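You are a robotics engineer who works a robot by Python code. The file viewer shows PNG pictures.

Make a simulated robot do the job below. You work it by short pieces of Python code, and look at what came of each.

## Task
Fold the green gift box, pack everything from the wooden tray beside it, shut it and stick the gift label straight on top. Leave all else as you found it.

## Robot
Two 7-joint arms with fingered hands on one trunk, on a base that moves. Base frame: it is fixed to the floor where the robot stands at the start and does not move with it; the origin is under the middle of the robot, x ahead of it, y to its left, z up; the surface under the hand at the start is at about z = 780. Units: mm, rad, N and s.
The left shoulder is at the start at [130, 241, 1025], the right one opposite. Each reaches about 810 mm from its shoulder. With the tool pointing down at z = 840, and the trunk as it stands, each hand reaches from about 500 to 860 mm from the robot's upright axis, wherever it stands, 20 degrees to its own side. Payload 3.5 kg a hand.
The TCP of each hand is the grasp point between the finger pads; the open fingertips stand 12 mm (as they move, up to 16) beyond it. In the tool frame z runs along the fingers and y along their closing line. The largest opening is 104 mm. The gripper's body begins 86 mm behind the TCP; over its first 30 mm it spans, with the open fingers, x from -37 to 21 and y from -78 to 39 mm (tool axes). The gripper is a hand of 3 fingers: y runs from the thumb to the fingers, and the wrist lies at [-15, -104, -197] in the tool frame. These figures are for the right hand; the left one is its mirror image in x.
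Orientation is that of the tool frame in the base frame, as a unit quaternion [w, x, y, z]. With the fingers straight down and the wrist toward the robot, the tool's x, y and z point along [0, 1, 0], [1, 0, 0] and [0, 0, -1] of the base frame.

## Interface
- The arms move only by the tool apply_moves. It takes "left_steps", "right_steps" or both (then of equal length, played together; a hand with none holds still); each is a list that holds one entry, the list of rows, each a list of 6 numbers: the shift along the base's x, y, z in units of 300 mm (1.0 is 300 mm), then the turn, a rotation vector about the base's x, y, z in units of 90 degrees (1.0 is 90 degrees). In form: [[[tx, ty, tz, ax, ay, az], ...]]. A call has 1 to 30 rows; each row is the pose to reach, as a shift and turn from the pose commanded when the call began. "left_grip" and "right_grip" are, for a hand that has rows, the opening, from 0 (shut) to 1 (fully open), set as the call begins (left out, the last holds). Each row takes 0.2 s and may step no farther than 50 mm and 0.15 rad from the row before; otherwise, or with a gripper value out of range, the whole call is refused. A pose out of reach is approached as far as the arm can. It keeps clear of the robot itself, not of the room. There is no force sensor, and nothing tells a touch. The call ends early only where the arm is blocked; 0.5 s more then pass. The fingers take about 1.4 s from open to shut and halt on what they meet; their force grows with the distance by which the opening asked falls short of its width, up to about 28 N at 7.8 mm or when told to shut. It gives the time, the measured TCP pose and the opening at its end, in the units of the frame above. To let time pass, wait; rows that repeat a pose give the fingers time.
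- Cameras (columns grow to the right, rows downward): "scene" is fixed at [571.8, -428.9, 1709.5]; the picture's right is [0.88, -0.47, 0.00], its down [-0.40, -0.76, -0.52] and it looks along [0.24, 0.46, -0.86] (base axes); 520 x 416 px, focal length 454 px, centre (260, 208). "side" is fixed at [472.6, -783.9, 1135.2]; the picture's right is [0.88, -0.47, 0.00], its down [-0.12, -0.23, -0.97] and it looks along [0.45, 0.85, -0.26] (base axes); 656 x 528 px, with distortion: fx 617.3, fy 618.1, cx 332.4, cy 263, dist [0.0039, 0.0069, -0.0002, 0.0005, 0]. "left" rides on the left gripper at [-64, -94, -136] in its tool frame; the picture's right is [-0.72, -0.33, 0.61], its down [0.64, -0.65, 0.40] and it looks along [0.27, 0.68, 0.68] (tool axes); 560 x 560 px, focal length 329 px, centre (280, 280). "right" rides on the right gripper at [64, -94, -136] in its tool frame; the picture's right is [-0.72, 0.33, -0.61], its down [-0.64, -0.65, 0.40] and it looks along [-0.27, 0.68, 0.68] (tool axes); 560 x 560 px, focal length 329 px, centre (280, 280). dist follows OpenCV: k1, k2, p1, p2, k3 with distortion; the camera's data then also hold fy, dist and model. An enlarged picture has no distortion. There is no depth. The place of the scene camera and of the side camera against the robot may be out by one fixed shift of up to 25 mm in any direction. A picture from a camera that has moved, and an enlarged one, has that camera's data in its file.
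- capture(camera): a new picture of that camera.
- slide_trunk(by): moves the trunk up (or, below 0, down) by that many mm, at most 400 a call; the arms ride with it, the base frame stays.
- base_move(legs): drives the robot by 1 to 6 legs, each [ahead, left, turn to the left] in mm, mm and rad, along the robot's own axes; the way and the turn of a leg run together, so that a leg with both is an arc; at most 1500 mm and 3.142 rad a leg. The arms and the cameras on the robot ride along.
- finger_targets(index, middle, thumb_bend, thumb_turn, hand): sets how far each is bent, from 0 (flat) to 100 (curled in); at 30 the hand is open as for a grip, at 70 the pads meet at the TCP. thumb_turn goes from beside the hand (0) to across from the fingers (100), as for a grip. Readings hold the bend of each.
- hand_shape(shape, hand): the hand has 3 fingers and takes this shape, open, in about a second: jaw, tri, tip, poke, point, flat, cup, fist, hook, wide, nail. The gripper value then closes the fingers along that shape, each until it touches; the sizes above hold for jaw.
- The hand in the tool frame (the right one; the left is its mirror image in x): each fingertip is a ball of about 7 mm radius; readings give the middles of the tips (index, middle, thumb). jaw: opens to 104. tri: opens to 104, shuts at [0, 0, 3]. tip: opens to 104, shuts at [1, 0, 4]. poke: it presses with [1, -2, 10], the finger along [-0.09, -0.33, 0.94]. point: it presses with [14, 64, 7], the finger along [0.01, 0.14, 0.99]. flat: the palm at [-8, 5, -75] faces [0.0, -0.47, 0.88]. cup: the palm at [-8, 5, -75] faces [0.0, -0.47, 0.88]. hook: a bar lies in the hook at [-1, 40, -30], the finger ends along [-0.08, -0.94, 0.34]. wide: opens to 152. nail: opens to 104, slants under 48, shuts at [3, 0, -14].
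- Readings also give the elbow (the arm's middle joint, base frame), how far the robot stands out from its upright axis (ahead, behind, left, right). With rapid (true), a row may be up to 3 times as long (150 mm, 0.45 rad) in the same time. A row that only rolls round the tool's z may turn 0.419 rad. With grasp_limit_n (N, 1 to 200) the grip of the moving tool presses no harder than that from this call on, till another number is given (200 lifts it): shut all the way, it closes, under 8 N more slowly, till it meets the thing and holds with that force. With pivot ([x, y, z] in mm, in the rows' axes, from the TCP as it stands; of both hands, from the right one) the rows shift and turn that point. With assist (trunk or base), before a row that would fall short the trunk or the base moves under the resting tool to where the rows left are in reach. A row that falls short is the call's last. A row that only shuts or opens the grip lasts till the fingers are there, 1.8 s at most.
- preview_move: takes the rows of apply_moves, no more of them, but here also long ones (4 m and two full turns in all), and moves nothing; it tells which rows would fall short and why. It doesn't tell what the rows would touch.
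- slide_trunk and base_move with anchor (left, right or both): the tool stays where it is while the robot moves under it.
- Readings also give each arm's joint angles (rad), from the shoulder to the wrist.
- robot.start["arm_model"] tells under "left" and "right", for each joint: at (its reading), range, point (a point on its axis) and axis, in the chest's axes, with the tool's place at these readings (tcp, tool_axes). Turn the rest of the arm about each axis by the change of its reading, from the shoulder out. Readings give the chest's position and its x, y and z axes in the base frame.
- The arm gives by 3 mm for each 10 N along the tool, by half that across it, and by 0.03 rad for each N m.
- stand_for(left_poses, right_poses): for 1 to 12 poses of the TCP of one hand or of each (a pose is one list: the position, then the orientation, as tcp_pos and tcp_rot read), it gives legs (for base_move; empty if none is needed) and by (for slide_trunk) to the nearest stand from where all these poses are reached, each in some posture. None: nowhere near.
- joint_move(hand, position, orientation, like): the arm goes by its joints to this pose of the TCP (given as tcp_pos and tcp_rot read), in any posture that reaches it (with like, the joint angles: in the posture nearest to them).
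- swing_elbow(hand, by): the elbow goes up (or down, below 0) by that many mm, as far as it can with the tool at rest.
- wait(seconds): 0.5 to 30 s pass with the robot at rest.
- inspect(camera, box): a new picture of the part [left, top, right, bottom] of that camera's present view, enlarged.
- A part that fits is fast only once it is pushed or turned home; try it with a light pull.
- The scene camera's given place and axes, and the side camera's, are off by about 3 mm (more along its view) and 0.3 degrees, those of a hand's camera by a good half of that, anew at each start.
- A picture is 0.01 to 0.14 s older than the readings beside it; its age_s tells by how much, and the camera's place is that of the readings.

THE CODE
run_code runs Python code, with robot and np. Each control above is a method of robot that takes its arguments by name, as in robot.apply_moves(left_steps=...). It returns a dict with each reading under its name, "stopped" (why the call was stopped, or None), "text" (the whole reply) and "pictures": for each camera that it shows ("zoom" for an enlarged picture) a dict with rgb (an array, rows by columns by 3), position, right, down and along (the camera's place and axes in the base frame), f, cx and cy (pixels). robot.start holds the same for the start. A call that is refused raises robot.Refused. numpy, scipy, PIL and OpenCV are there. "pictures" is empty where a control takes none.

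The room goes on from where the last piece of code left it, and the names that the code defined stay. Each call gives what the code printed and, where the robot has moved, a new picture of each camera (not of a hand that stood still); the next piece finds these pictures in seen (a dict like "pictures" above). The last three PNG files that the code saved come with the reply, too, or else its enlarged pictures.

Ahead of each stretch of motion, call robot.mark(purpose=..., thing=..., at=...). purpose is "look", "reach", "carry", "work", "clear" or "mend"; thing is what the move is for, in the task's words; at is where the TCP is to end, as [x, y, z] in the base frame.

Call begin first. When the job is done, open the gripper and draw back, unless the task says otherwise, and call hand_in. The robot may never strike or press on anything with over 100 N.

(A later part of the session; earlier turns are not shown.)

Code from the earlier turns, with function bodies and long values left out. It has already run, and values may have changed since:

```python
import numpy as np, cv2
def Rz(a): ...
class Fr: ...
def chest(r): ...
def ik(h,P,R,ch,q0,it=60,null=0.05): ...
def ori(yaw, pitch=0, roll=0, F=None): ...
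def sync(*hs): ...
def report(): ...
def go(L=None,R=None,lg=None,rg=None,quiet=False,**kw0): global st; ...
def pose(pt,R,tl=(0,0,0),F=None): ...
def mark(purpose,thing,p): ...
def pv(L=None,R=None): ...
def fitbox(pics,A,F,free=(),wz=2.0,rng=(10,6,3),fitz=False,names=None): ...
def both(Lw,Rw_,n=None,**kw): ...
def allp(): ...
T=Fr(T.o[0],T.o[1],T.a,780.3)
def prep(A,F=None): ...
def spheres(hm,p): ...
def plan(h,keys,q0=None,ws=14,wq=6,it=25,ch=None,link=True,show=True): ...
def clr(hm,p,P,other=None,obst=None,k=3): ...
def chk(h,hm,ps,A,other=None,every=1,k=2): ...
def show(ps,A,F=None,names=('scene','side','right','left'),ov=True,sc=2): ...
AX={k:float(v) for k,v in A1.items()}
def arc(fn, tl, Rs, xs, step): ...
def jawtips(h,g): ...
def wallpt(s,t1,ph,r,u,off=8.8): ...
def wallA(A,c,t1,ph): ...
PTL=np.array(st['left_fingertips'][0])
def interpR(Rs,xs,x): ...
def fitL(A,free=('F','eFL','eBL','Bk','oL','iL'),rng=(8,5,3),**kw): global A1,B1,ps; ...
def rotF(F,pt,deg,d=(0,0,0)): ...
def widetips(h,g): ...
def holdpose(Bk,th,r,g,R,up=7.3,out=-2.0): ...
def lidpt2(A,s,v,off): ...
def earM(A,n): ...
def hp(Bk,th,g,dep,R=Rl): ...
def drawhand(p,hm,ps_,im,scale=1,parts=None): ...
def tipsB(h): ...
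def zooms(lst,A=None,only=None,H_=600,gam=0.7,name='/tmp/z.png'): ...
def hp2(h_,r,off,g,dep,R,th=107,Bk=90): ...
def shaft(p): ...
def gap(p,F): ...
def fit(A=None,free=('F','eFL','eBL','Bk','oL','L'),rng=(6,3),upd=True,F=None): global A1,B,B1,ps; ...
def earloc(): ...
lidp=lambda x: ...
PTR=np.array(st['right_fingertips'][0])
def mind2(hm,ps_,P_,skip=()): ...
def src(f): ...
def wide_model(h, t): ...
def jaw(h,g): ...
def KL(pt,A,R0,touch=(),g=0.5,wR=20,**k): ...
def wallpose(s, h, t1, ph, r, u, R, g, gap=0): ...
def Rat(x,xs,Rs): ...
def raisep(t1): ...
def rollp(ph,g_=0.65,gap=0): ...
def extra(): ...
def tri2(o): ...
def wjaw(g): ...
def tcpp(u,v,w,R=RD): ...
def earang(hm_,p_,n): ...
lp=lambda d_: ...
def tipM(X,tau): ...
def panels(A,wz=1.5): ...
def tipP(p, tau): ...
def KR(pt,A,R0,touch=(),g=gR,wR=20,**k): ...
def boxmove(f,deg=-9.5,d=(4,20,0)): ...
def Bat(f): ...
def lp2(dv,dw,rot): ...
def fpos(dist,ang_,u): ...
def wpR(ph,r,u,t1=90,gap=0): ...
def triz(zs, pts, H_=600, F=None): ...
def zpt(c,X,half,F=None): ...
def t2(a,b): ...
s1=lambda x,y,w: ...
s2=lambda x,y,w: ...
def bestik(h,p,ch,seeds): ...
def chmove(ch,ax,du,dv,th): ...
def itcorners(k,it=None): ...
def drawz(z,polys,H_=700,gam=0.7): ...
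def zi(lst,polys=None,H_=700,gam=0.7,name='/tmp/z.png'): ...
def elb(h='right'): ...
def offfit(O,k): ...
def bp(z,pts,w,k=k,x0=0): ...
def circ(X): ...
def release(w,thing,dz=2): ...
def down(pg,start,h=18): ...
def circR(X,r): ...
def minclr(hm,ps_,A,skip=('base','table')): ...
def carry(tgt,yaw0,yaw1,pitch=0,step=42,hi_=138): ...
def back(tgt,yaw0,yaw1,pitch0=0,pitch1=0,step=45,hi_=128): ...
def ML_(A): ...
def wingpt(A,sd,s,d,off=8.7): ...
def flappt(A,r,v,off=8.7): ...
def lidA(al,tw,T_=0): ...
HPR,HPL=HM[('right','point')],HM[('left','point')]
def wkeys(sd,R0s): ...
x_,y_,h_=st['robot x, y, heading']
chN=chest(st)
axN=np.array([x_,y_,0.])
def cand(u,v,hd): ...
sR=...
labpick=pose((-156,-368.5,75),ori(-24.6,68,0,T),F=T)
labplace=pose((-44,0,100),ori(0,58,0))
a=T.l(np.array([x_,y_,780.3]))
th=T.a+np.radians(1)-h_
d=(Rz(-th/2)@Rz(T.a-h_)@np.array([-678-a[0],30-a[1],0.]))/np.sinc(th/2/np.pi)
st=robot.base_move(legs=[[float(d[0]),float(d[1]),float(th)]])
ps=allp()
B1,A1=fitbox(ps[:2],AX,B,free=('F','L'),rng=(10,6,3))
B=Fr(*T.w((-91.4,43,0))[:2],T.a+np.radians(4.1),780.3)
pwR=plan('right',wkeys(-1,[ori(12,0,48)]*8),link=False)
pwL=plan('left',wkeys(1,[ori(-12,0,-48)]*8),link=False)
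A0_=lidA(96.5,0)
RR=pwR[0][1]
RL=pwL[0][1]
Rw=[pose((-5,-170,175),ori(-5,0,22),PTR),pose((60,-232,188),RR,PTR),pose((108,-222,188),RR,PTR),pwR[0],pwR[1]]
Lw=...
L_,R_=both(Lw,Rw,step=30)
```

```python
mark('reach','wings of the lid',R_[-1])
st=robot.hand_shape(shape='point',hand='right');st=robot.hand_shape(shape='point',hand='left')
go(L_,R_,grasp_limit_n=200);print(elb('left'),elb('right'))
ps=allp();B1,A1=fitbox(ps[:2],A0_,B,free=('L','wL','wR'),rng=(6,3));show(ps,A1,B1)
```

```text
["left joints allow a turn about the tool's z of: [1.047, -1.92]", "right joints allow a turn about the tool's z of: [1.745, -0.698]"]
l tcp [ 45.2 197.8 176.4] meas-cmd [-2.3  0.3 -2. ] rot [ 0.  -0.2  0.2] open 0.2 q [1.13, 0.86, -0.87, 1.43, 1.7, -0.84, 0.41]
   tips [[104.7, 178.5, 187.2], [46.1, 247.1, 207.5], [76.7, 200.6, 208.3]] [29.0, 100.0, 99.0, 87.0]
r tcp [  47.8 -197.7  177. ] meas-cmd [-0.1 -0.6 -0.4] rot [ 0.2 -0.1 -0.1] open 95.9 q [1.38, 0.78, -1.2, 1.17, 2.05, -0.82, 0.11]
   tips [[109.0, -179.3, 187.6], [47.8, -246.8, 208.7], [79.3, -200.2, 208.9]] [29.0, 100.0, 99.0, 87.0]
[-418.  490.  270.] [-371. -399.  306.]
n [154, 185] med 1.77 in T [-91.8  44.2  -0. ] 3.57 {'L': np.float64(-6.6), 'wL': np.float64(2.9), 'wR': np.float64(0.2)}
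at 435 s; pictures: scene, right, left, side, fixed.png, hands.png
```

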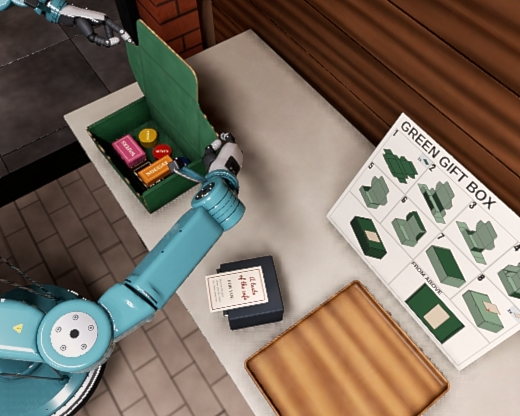

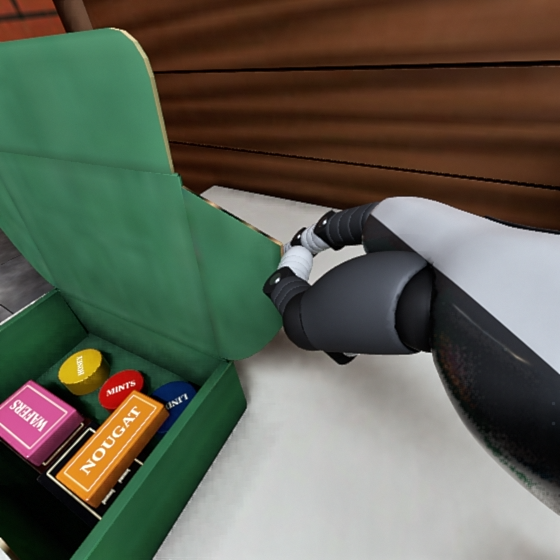

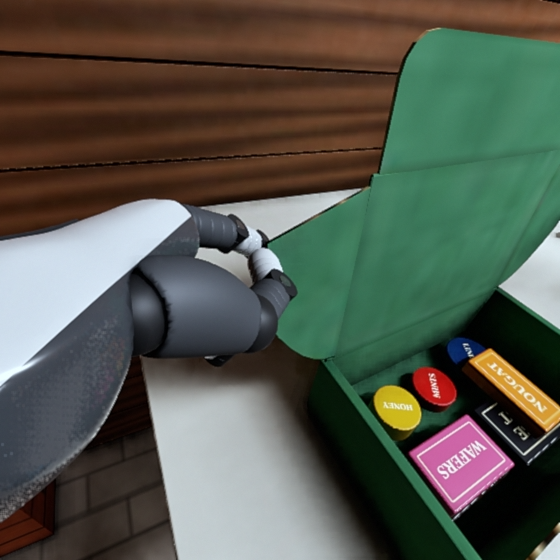

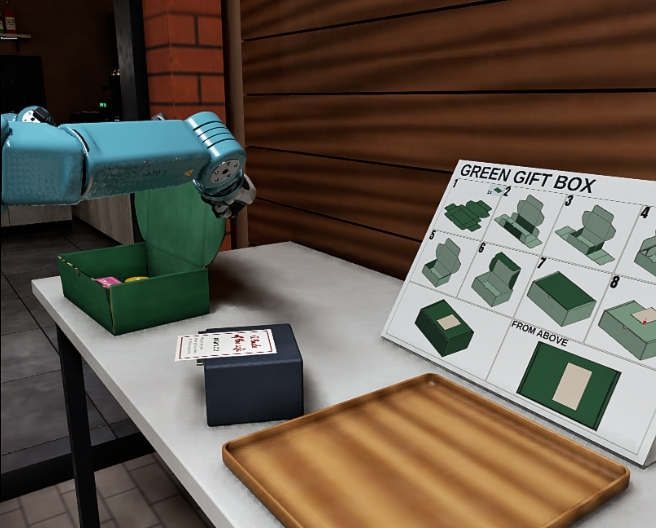

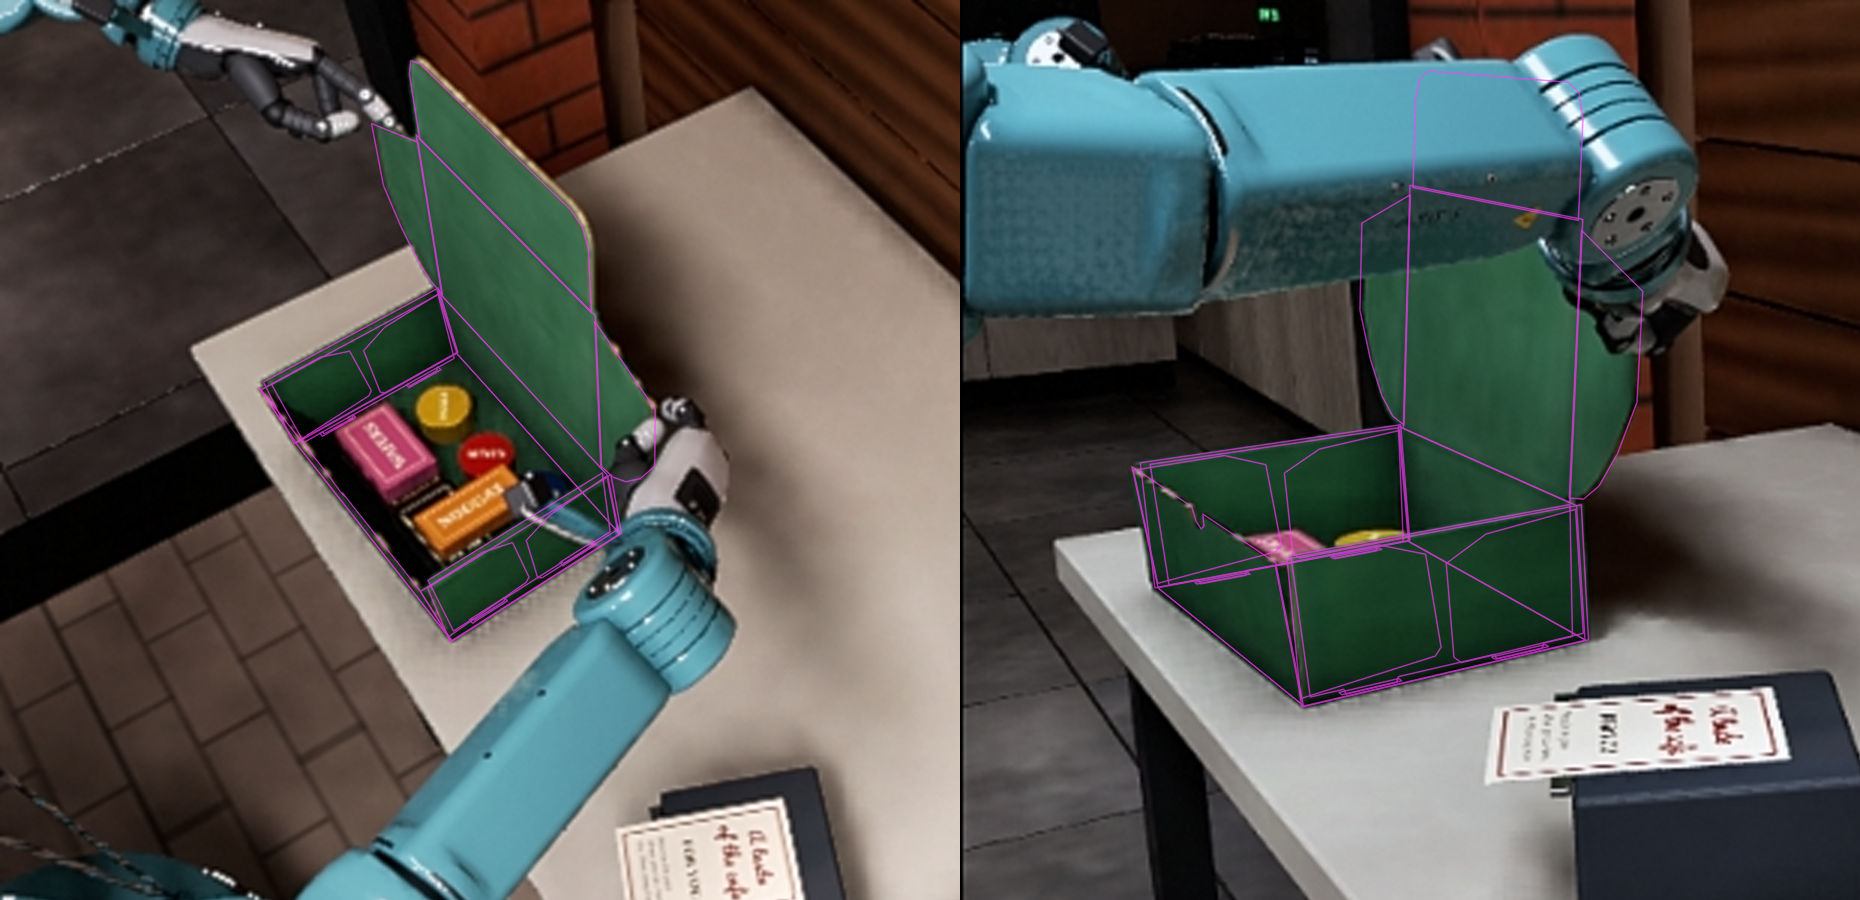

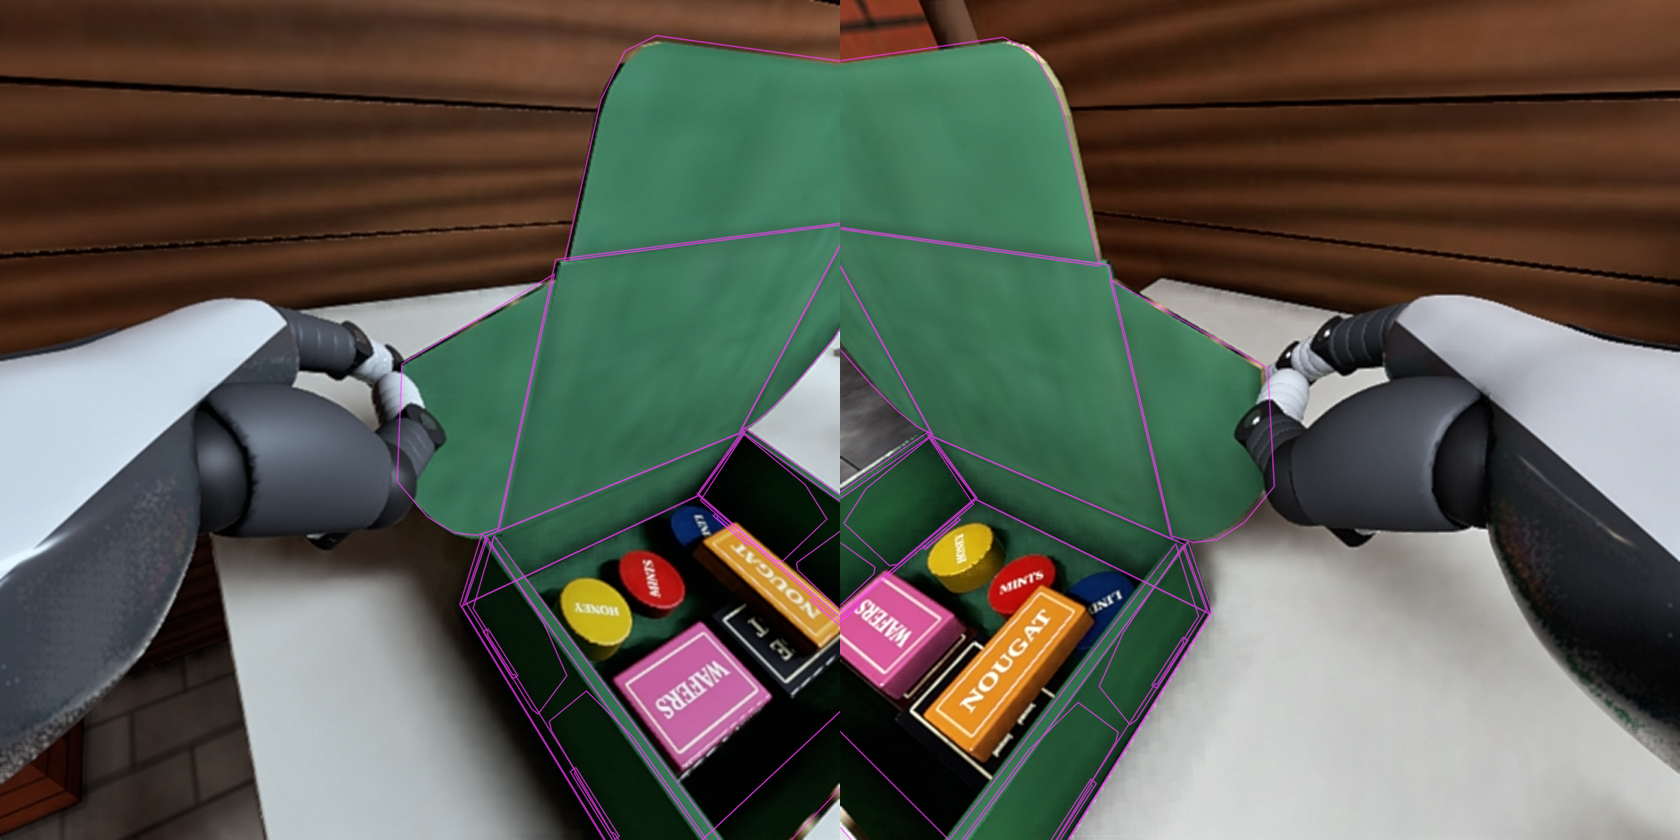

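```python
def wpose(sd,al,tw,d,s=110,off=8.7,i=3,corr=(0,0,0)):
    return pose(wingpt(lidA(al,tw),sd,s,d,off)+np.array(corr),(pwL if sd>0 else pwR)[i][1],PTL if sd>0 else PTR)
cL=(2,0,2);cR=(0,0,0.5)
seq=[(96,1,56,2),(88,15,55,2),(82,35,53,3),(80,62,50,4)]
Lw=[wpose(1,a,t,d,i=i,corr=cL) for a,t,d,i in seq];Rw=[wpose(-1,a,t,d,i=i,corr=cR) for a,t,d,i in seq]
L_,R_=both(Lw,Rw,step=10);print(len(L_),pv(L_,R_))
mark('work','wings of the lid',R_[-1]);go(L_,R_)
ps=allp();B1,A1=fitbox(ps,lidA(80,62),B,free=('L','wL','wR','F'),rng=(10,6,3));show(ps,A1,B1)
```

```text
11 ok
["left joints allow a turn about the tool's z of: [1.92, -2.618]", "right joints allow a turn about the tool's z of: [2.443, -1.396]"]
l tcp [-35.3 171.  176.4] meas-cmd [ 0.  -0.1  1.3] rot [-0.2 -0.2  0.3] open 96.3 q [1.0, 1.02, -0.87, 1.8, 1.62, -0.74, 0.61]
   tips [[24.2, 148.7, 187.7], [-31.0, 220.6, 206.8], [-3.1, 172.4, 207.7]] [29.0, 100.0, 99.0, 87.0]
r tcp [ -37.2 -171.8  173. ] meas-cmd [-0.5 -0.8  0.3] rot [-0.2 -0.3 -0.4] open 95.9 q [1.31, 1.0, -1.25, 1.62, 1.99, -0.68, 0.28]
   tips [[23.2, -149.4, 184.4], [-33.8, -221.1, 204.4], [-5.1, -172.7, 204.4]] [29.0, 100.0, 99.0, 87.0]
n [252, 260, 278, 356] med 1.03 in T [-99.3  43.3   0. ] 3.47 {'L': np.float64(10.4), 'wL': np.float64(61.9), 'wR': np.float64(57.1), 'F': np.float64(84.9)}
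at 437 s; pictures: scene, right, left, side, fixed.png, hands.png
```

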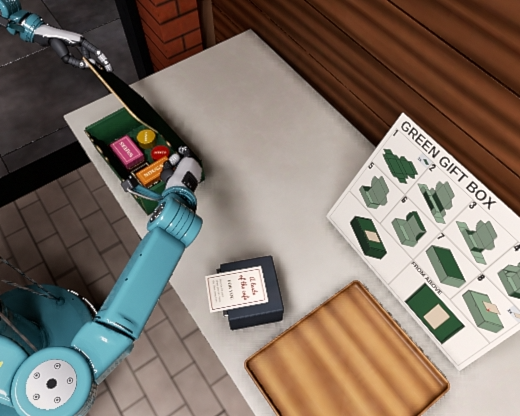

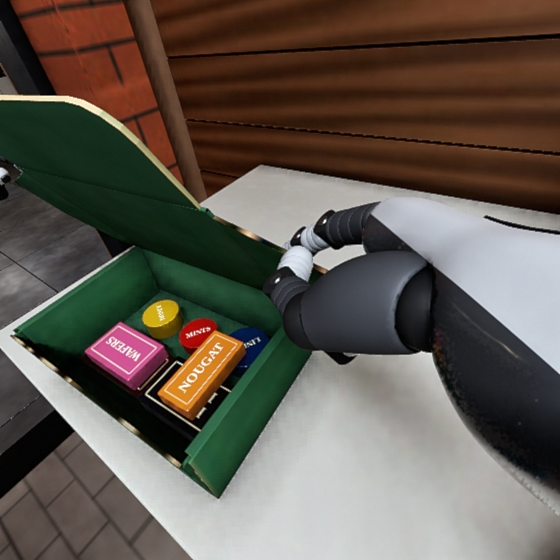

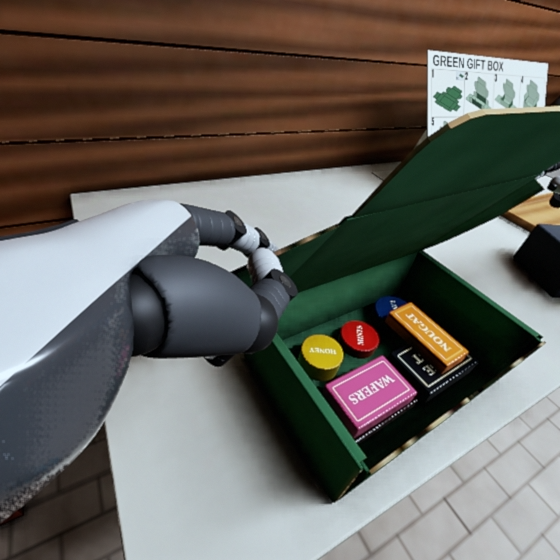

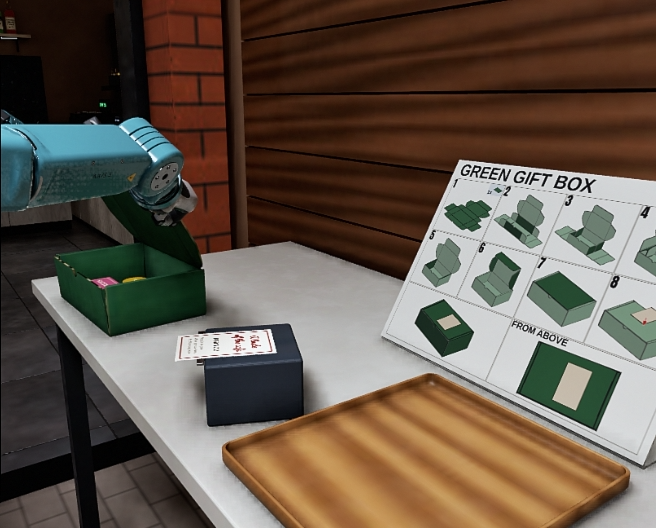

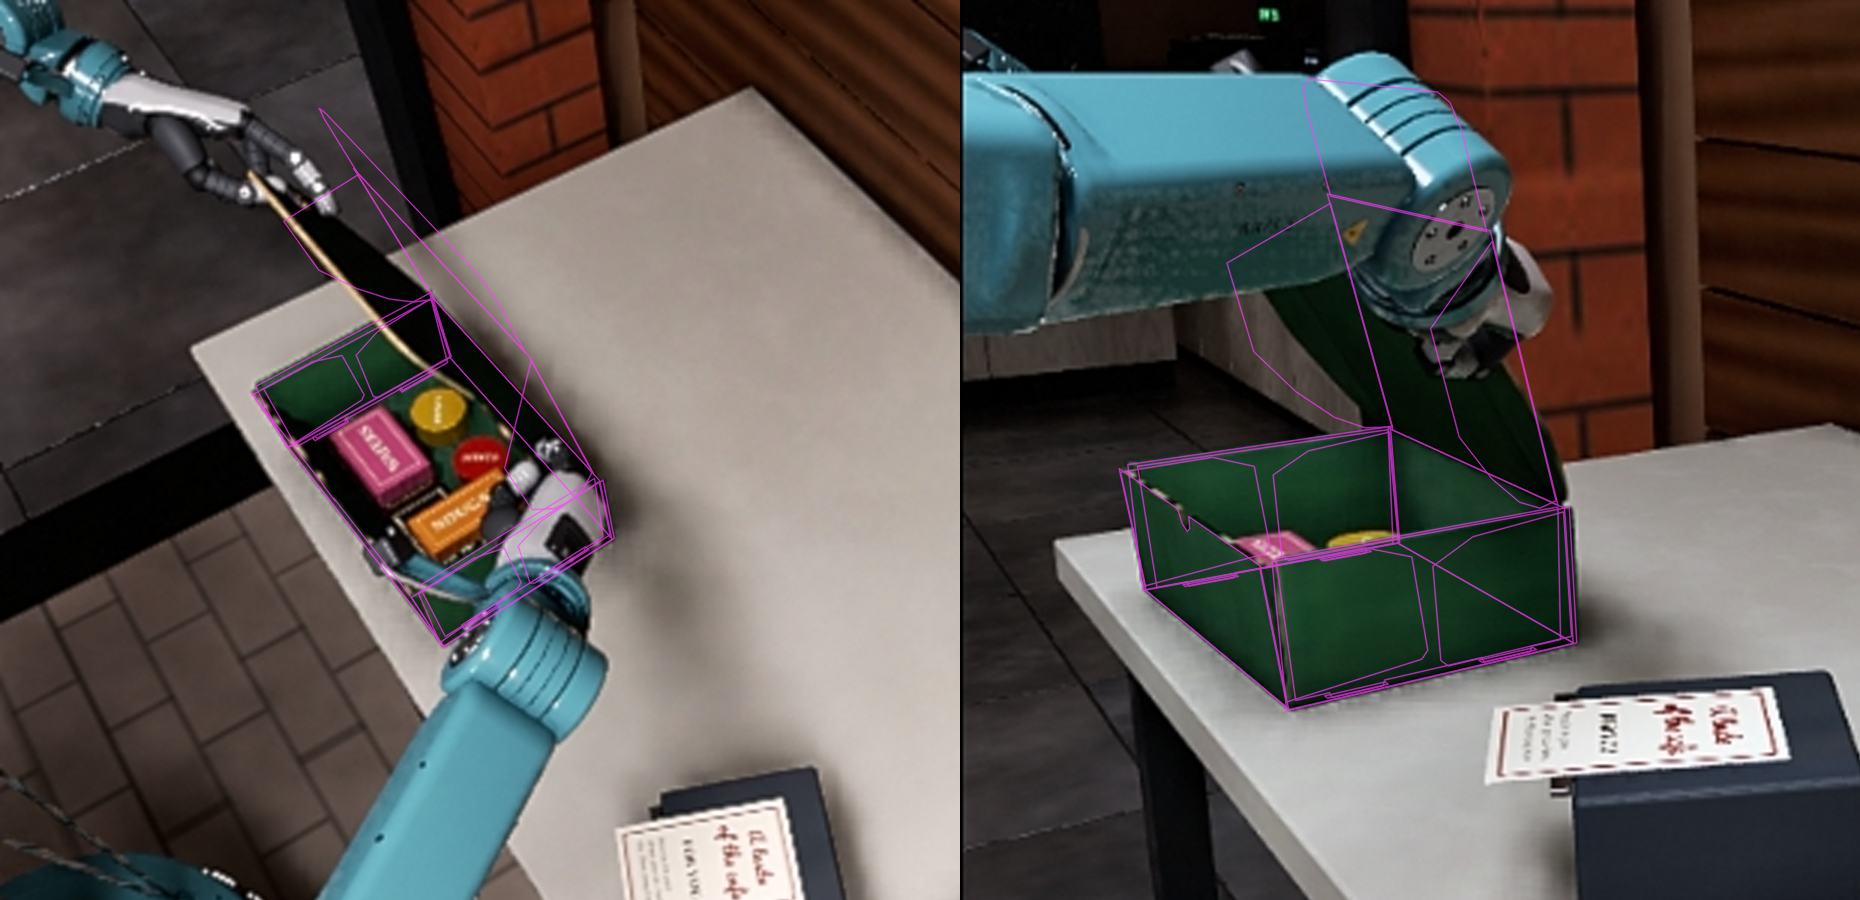

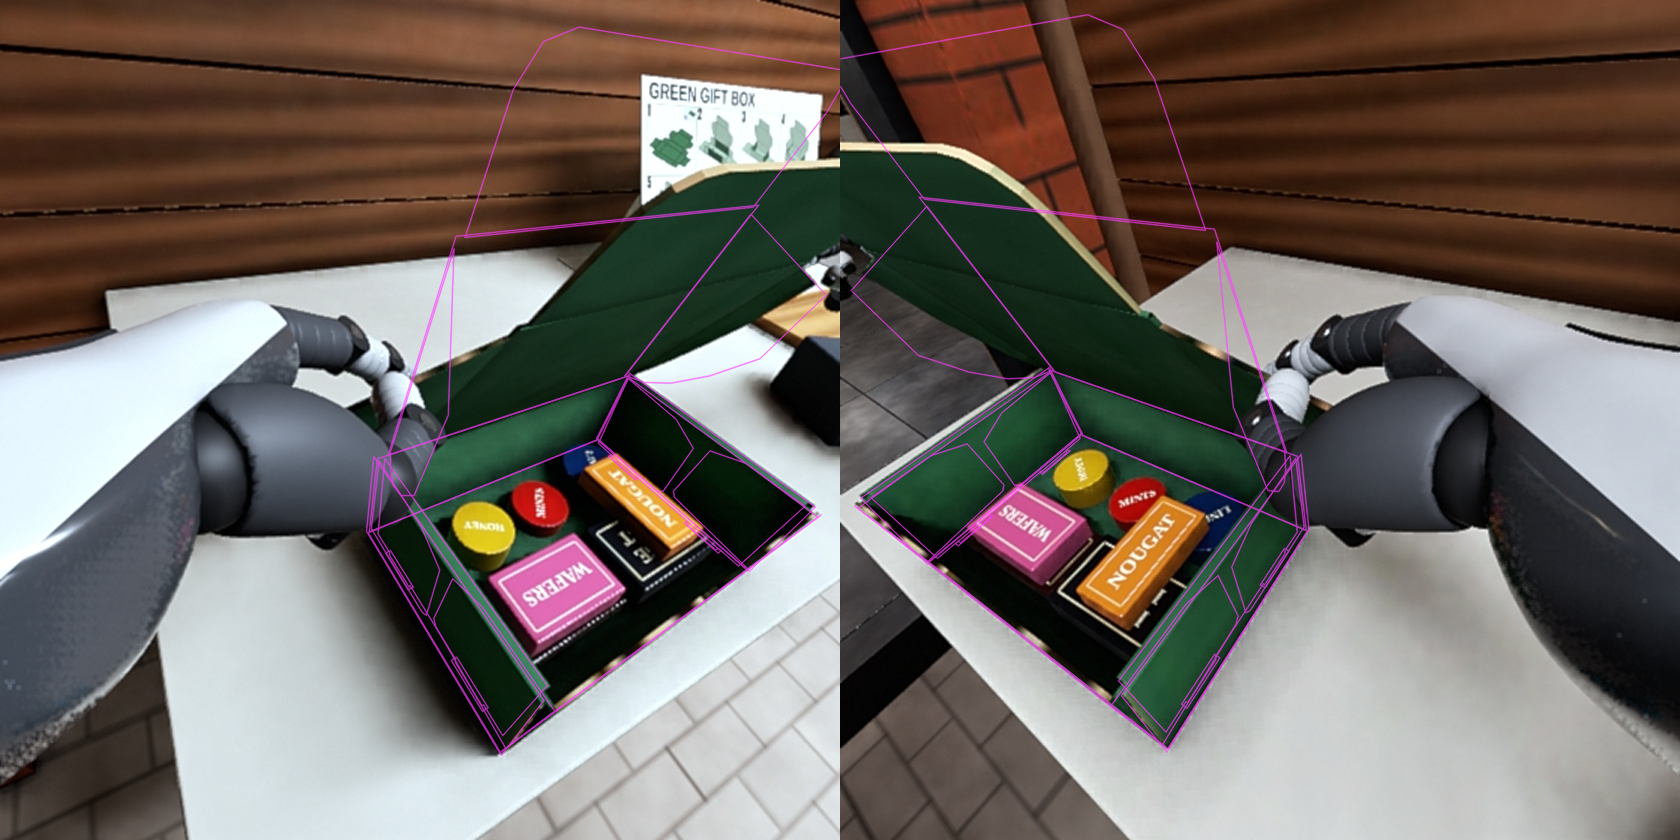

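```python
Bs=Fr(B1.o[0],B1.o[1],B1.a,780.3)
for al,tw in[(56,10),(52,5),(60,15)]:
    B1,A1=fitbox(ps,lidA(al,tw),Bs,free=('L','wL','wR','T'),rng=(14,10,6,3))
B1,A1=fitbox(ps,A1,B1,free=('L','wL','wR','T','Bk','F'),rng=(6,3));show(ps,A1,B1)
zs=zooms([('side',(150,180,230,330)),('left',(200,180,400,380)),('right',(160,170,360,370))],gam=0.5)
```

```text
n [293, 306, 331, 416] med 1.17 in T [-99.6  43.4   0. ] 3.51 {'L': np.float64(34.5), 'wL': np.float64(-1083.4), 'wR': np.float64(-185.3), 'T': np.float64(-198.0)}
n [288, 302, 304, 426] med 1.19 in T [-99.6  43.4   0. ] 3.55 {'L': np.float64(37.0), 'wL': np.float64(-5.7), 'wR': np.float64(-5.4), 'T': np.float64(1.2)}
n [292, 301, 308, 364] med 1.01 in T [-99.5  43.2   0. ] 3.56 {'L': np.float64(28.0), 'wL': np.float64(2.5), 'wR': np.float64(3.5), 'T': np.float64(0.0)}
n [292, 307, 308, 363] med 1.0 in T [-99.4  43.2   0. ] 3.63 {'L': np.float64(27.3), 'wL': np.float64(2.0), 'wR': np.float64(3.3), 'T': np.float64(-0.9), 'Bk': np.float64(91.0), 'F': np.float64(84.7)}
at 437 s; pictures: fixed.png, hands.png, z.png
```

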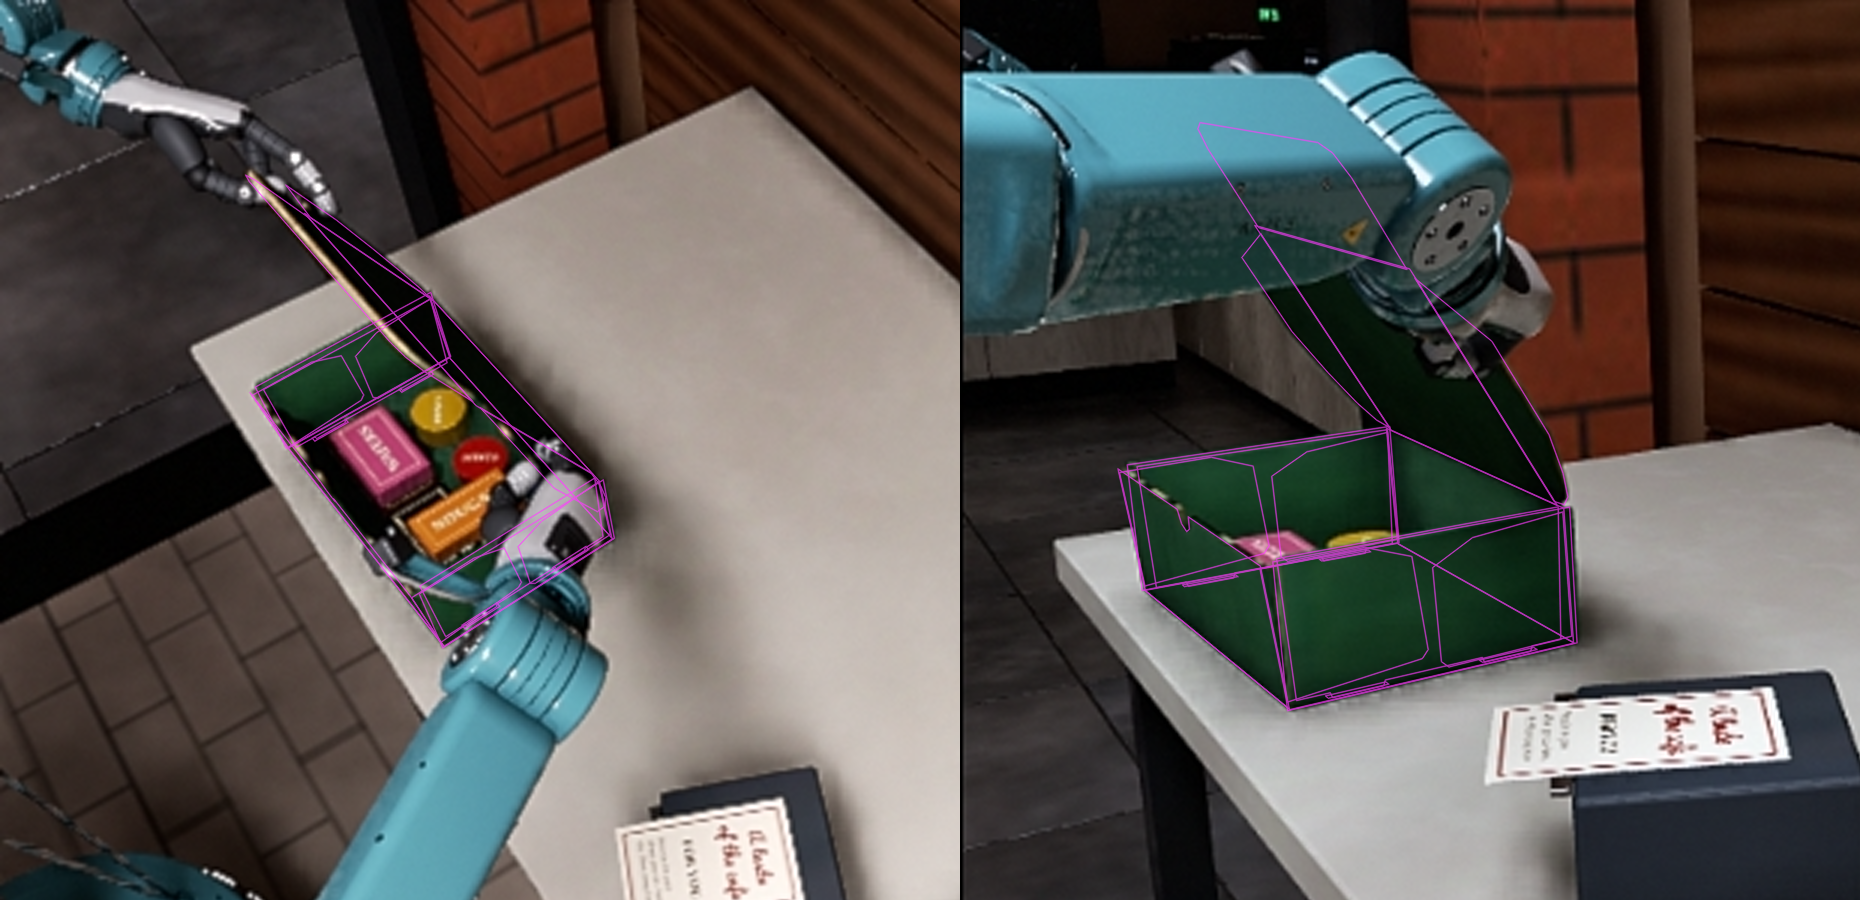

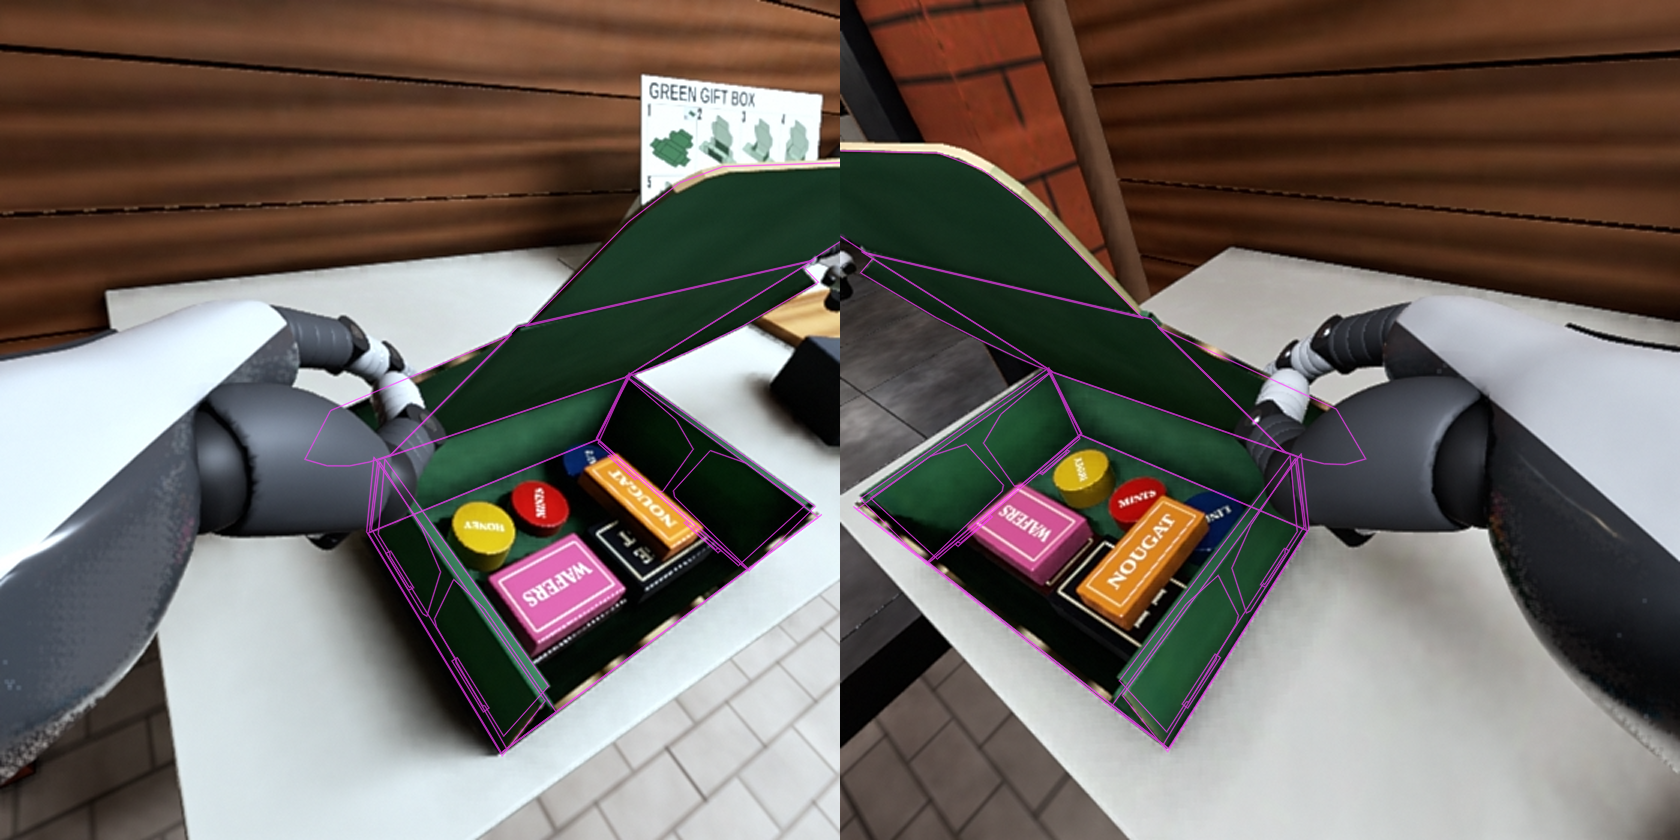

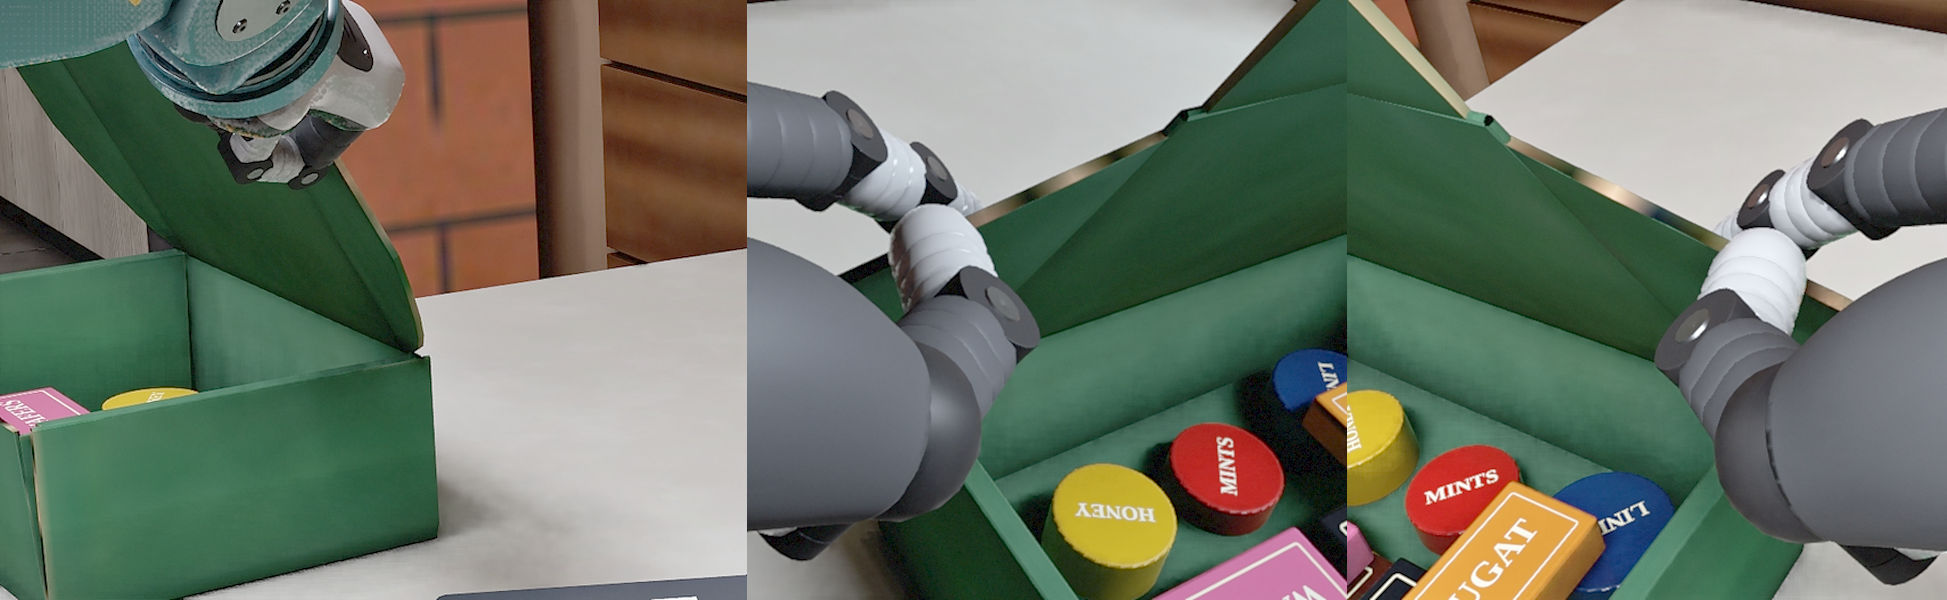

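```python
B=Fr(*T.w((-99.3,43.2,0))[:2],T.a+np.radians(3.7),780.3)
def Rh(sd,h,e=0,ey=0,F=None):
    F=F or B;h,e,ey=np.radians([h,e,ey])
    z=np.array([np.cos(h)*np.cos(e),-sd*np.sin(h)*np.cos(e),np.sin(e)]);y=np.array([np.sin(h),sd*np.cos(h),0]);up=np.cross(y,z)*(-sd)
    y=y*np.cos(ey)+up*np.sin(ey);return F.R@np.array([np.cross(y,z),y,z]).T
TLP={1:np.array([1.5,0,3.5]),-1:np.array([-1.5,0,3.5])}
def wpinch(sd,al,tw,h,e,ey,s=110,d=57,corr=(0,0,0)): return pose(wingpt(lidA(al,tw),sd,s,d,0)+np.array(corr),Rh(sd,h,e,ey),TLP[sd])
WS=[(78,1,80,-5,12),(75,10,74,-4,14),(76,35,58,-2,11),(78,65,38,0,5),(80,96,23,2,0),(62,96,23,6,0),(45,95,25,8,0)]
HC={1:jaw('left',0.03)[0],-1:jaw('right',0.03)[0]}
ch=chest(st);qs={1:np.array(st['left_joint angles']),-1:np.array(st['right_joint angles'])}
for w_ in WS:
    pp={sd:wpinch(sd,*w_) for sd in(1,-1)};A=lidA(w_[0],w_[1])
    for sd,h in((-1,'right'),(1,'left')):
        q,e,P_=ik(h,*pp[sd],ch,qs[sd],it=70,null=0.05);qs[sd]=q
        print(w_[:2],h[0],np.round(B.l(pp[sd][0])),f'e{e:.0f}',np.round(q,1),clr(HC[sd],pp[sd],prep(A),spheres(HC[-sd],pp[-sd]),k=4))
```

```text
(78, 1) r [  56. -177.  191.] e0 [ 0.7  0.4 -0.2  1.3  1.9 -0.8 -0. ] wR/th2:-1 label/wrist:22 stand/wrist:30 L/th3:46
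(78, 1) l [ 56. 177. 191.] e0 [ 0.5  0.5 -0.2  1.5  1.9 -0.6  0.1] wL/th2:-1 L/th3:46 T/idx3:65 oL/mid3:102
(75, 10) r [  41. -176.  187.] e0 [ 0.5  0.4 -0.1  1.5  1.8 -0.7  0. ] wR/th2:-2 label/wrist:15 stand/wrist:39 L/th3:47
(75, 10) l [ 41. 176. 187.] e0 [ 0.4  0.4 -0.1  1.6  1.7 -0.5  0.1] wL/th2:-2 L/th3:47 T/idx3:64 oL/mid3:99
(76, 35) r [  20. -166.  182.] e0 [ 0.3  0.4 -0.2  1.8  1.1 -0.3  0.7] wR/th2:-4 L/idx3:45 T/idx3:63 label/wrist:67
(76, 35) l [ 20. 166. 182.] e0 [ 0.2  0.1  0.1  1.9  1.  -0.5  0.5] wL/th2:-4 L/idx3:45 T/idx3:63 oL/mid3:91
(78, 65) r [   5. -143.  180.] e0 [ 0.2 -0.  -0.1  2.  -0.2 -0.3  1.6] wR/th2:-6 L/idx3:44 T/idx3:61 F/palm:75
(78, 65) l [  5. 143. 180.] e0 [ 0.1 -0.1 -0.1  2.  -0.4 -0.3  1.8] wL/th2:-6 L/idx3:44 T/idx3:61 F/palm:75
(80, 96) r [   3. -112.  181.] e0 [ 0.2 -0.1 -0.4  1.9 -1.1 -0.7  2.5] wR/th3:-8 L/idx3:43 T/idx3:58 F/palm:62
(80, 96) l [  3. 112. 181.] e0 [ 0.2 -0.1 -0.5  1.9 -1.3 -0.8  2.6] wL/th3:-8 L/idx3:43 T/idx3:58 F/palm:62
(62, 96) r [ -24. -112.  153.] e0 [ 0.1 -0.  -0.5  1.9 -1.4 -0.7  2.9] wR/th3:-9 L/idx3:41 F/palm:43 oR/palm:44
(62, 96) l [-24. 112. 153.] e0 [ 0.1  0.  -0.6  1.9 -1.4 -0.9  2.9] wL/th3:-9 L/idx3:41 F/palm:43 oL/palm:44
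(45, 95) r [ -40. -114.  120.] e126 [ 0.   0.2 -0.6  1.9 -1.3 -0.8  3. ] wR/th2:-12 oR/mid2:18 iR/mid3:19 eFR/mid3:21
(45, 95) l [-40. 114. 120.] e168 [ 0.1  0.4 -0.8  1.9 -1.2 -1.1  3. ] wL/th2:-12 oL/mid2:18 iL/mid3:19 eFL/mid3:21
at 437 s; pictures: none, as the robot has not moved
```

```python
import inspect as _ins
report()
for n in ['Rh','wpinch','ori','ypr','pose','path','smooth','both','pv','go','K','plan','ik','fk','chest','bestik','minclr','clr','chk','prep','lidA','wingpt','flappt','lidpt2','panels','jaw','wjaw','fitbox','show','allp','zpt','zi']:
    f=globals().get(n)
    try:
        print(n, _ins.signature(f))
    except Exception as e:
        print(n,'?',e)
print(AX)
print(TLP,HC)
```

```text
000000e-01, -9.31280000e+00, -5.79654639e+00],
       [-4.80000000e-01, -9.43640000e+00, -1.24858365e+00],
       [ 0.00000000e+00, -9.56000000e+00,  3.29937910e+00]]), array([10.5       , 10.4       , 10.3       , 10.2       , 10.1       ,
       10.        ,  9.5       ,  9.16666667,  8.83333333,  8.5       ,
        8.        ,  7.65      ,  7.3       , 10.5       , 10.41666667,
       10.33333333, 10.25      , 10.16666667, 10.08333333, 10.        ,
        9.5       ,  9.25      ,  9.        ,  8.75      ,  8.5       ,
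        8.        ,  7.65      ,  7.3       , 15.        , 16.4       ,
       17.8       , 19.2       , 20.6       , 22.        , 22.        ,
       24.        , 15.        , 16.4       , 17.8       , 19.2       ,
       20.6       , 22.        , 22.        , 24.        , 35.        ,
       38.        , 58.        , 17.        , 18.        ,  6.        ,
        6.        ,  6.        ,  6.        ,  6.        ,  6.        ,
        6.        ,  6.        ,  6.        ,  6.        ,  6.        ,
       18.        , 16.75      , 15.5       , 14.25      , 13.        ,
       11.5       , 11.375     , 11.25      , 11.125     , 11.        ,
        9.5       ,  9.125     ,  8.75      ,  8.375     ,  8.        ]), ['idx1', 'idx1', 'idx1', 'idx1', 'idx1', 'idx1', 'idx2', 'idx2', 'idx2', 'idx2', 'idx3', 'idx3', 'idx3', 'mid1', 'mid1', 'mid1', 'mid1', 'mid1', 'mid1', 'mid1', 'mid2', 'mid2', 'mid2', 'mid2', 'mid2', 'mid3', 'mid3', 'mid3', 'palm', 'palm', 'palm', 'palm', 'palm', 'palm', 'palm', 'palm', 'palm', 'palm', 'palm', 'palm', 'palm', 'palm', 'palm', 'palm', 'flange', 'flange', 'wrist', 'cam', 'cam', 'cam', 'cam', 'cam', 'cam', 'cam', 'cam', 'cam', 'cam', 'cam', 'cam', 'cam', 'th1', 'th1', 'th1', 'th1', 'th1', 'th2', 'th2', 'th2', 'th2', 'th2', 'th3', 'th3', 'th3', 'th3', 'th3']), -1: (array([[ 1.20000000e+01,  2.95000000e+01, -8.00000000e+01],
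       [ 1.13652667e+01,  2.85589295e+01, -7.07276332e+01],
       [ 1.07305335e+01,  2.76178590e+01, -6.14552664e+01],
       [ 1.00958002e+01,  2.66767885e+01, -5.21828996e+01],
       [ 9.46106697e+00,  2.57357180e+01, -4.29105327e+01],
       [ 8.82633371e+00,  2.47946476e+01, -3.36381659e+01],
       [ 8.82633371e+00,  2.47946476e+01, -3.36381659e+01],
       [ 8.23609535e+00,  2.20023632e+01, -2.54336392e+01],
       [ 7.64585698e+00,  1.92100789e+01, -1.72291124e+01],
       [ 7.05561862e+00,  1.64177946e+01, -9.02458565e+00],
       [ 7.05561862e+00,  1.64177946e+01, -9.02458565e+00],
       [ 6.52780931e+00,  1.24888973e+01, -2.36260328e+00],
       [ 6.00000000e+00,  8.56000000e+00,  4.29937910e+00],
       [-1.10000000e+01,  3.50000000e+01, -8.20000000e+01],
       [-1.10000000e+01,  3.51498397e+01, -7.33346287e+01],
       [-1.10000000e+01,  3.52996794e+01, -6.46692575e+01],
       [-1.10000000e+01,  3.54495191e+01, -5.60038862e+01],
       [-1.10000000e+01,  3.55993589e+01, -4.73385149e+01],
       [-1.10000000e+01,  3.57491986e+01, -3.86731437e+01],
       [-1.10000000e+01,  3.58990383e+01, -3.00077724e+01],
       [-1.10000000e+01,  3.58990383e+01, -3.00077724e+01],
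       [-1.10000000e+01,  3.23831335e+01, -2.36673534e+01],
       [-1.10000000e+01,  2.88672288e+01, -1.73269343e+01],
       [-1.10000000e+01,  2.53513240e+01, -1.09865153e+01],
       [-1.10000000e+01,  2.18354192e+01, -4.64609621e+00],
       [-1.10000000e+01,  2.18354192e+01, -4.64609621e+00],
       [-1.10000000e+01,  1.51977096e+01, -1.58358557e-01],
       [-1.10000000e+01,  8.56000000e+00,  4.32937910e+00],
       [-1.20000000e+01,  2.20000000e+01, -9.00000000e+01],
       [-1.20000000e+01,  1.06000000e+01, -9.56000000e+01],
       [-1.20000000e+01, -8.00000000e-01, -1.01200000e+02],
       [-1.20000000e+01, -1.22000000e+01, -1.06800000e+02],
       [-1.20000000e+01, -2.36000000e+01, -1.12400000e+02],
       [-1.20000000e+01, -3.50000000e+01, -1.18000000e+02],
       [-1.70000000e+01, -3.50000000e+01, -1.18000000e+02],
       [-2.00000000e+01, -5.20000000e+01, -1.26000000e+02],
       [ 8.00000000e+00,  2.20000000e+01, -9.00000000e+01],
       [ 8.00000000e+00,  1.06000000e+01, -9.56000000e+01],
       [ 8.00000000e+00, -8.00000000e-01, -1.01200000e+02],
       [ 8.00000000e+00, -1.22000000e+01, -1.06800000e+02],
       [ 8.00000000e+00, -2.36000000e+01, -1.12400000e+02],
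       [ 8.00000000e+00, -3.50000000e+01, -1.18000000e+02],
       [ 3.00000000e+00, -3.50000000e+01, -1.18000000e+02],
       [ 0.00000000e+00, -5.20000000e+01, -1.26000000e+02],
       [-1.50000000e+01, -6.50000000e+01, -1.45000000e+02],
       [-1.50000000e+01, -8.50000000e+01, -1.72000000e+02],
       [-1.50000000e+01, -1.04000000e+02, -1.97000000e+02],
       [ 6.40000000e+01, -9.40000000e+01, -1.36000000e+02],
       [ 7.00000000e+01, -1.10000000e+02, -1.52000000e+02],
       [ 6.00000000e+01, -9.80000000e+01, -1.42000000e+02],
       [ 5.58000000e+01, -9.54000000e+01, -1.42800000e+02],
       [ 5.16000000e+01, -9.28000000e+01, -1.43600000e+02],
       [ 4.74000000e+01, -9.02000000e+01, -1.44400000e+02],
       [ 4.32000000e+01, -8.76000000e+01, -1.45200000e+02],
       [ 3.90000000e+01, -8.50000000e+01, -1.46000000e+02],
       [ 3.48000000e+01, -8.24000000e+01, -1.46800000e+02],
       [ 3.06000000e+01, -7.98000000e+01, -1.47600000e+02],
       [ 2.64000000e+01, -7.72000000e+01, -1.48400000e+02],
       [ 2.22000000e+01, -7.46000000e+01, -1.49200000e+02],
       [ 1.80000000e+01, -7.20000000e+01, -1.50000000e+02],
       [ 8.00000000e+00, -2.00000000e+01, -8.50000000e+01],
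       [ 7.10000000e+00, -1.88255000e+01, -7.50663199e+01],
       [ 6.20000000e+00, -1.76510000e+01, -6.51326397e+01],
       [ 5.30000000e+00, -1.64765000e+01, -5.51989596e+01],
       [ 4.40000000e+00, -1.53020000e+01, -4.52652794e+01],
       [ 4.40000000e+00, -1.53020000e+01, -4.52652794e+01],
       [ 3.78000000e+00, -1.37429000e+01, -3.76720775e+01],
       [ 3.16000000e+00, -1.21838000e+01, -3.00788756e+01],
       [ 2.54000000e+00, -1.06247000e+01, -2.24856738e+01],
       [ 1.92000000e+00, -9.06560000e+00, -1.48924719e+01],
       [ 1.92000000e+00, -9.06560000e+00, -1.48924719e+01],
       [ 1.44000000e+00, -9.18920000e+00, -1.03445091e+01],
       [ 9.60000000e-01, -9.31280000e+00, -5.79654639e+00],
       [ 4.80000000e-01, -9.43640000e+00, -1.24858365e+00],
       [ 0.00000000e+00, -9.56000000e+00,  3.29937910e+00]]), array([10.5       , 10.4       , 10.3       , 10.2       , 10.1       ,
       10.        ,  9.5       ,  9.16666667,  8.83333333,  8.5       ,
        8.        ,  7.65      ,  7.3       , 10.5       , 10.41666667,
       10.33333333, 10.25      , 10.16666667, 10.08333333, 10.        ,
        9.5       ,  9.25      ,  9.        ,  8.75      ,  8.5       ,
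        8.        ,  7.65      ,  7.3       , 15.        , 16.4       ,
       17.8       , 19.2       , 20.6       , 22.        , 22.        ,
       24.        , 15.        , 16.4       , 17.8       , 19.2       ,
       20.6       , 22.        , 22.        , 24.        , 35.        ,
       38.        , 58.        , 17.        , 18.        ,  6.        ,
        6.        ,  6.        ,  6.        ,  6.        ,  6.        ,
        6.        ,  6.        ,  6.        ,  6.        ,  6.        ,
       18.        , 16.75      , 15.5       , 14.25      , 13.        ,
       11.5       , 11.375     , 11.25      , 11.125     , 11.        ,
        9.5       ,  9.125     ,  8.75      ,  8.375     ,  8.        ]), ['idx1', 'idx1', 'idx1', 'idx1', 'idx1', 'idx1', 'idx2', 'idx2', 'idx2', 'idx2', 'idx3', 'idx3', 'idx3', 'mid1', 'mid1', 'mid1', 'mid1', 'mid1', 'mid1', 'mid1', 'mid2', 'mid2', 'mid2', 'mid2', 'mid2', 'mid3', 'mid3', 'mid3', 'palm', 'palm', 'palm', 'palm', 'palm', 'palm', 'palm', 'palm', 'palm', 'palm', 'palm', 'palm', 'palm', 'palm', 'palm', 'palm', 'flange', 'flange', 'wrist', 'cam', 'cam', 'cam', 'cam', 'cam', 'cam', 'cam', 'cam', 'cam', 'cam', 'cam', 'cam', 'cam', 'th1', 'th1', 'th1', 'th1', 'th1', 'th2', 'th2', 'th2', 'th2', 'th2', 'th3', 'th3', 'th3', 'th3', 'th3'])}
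at 437 s; pictures: none, as the robot has not moved
```

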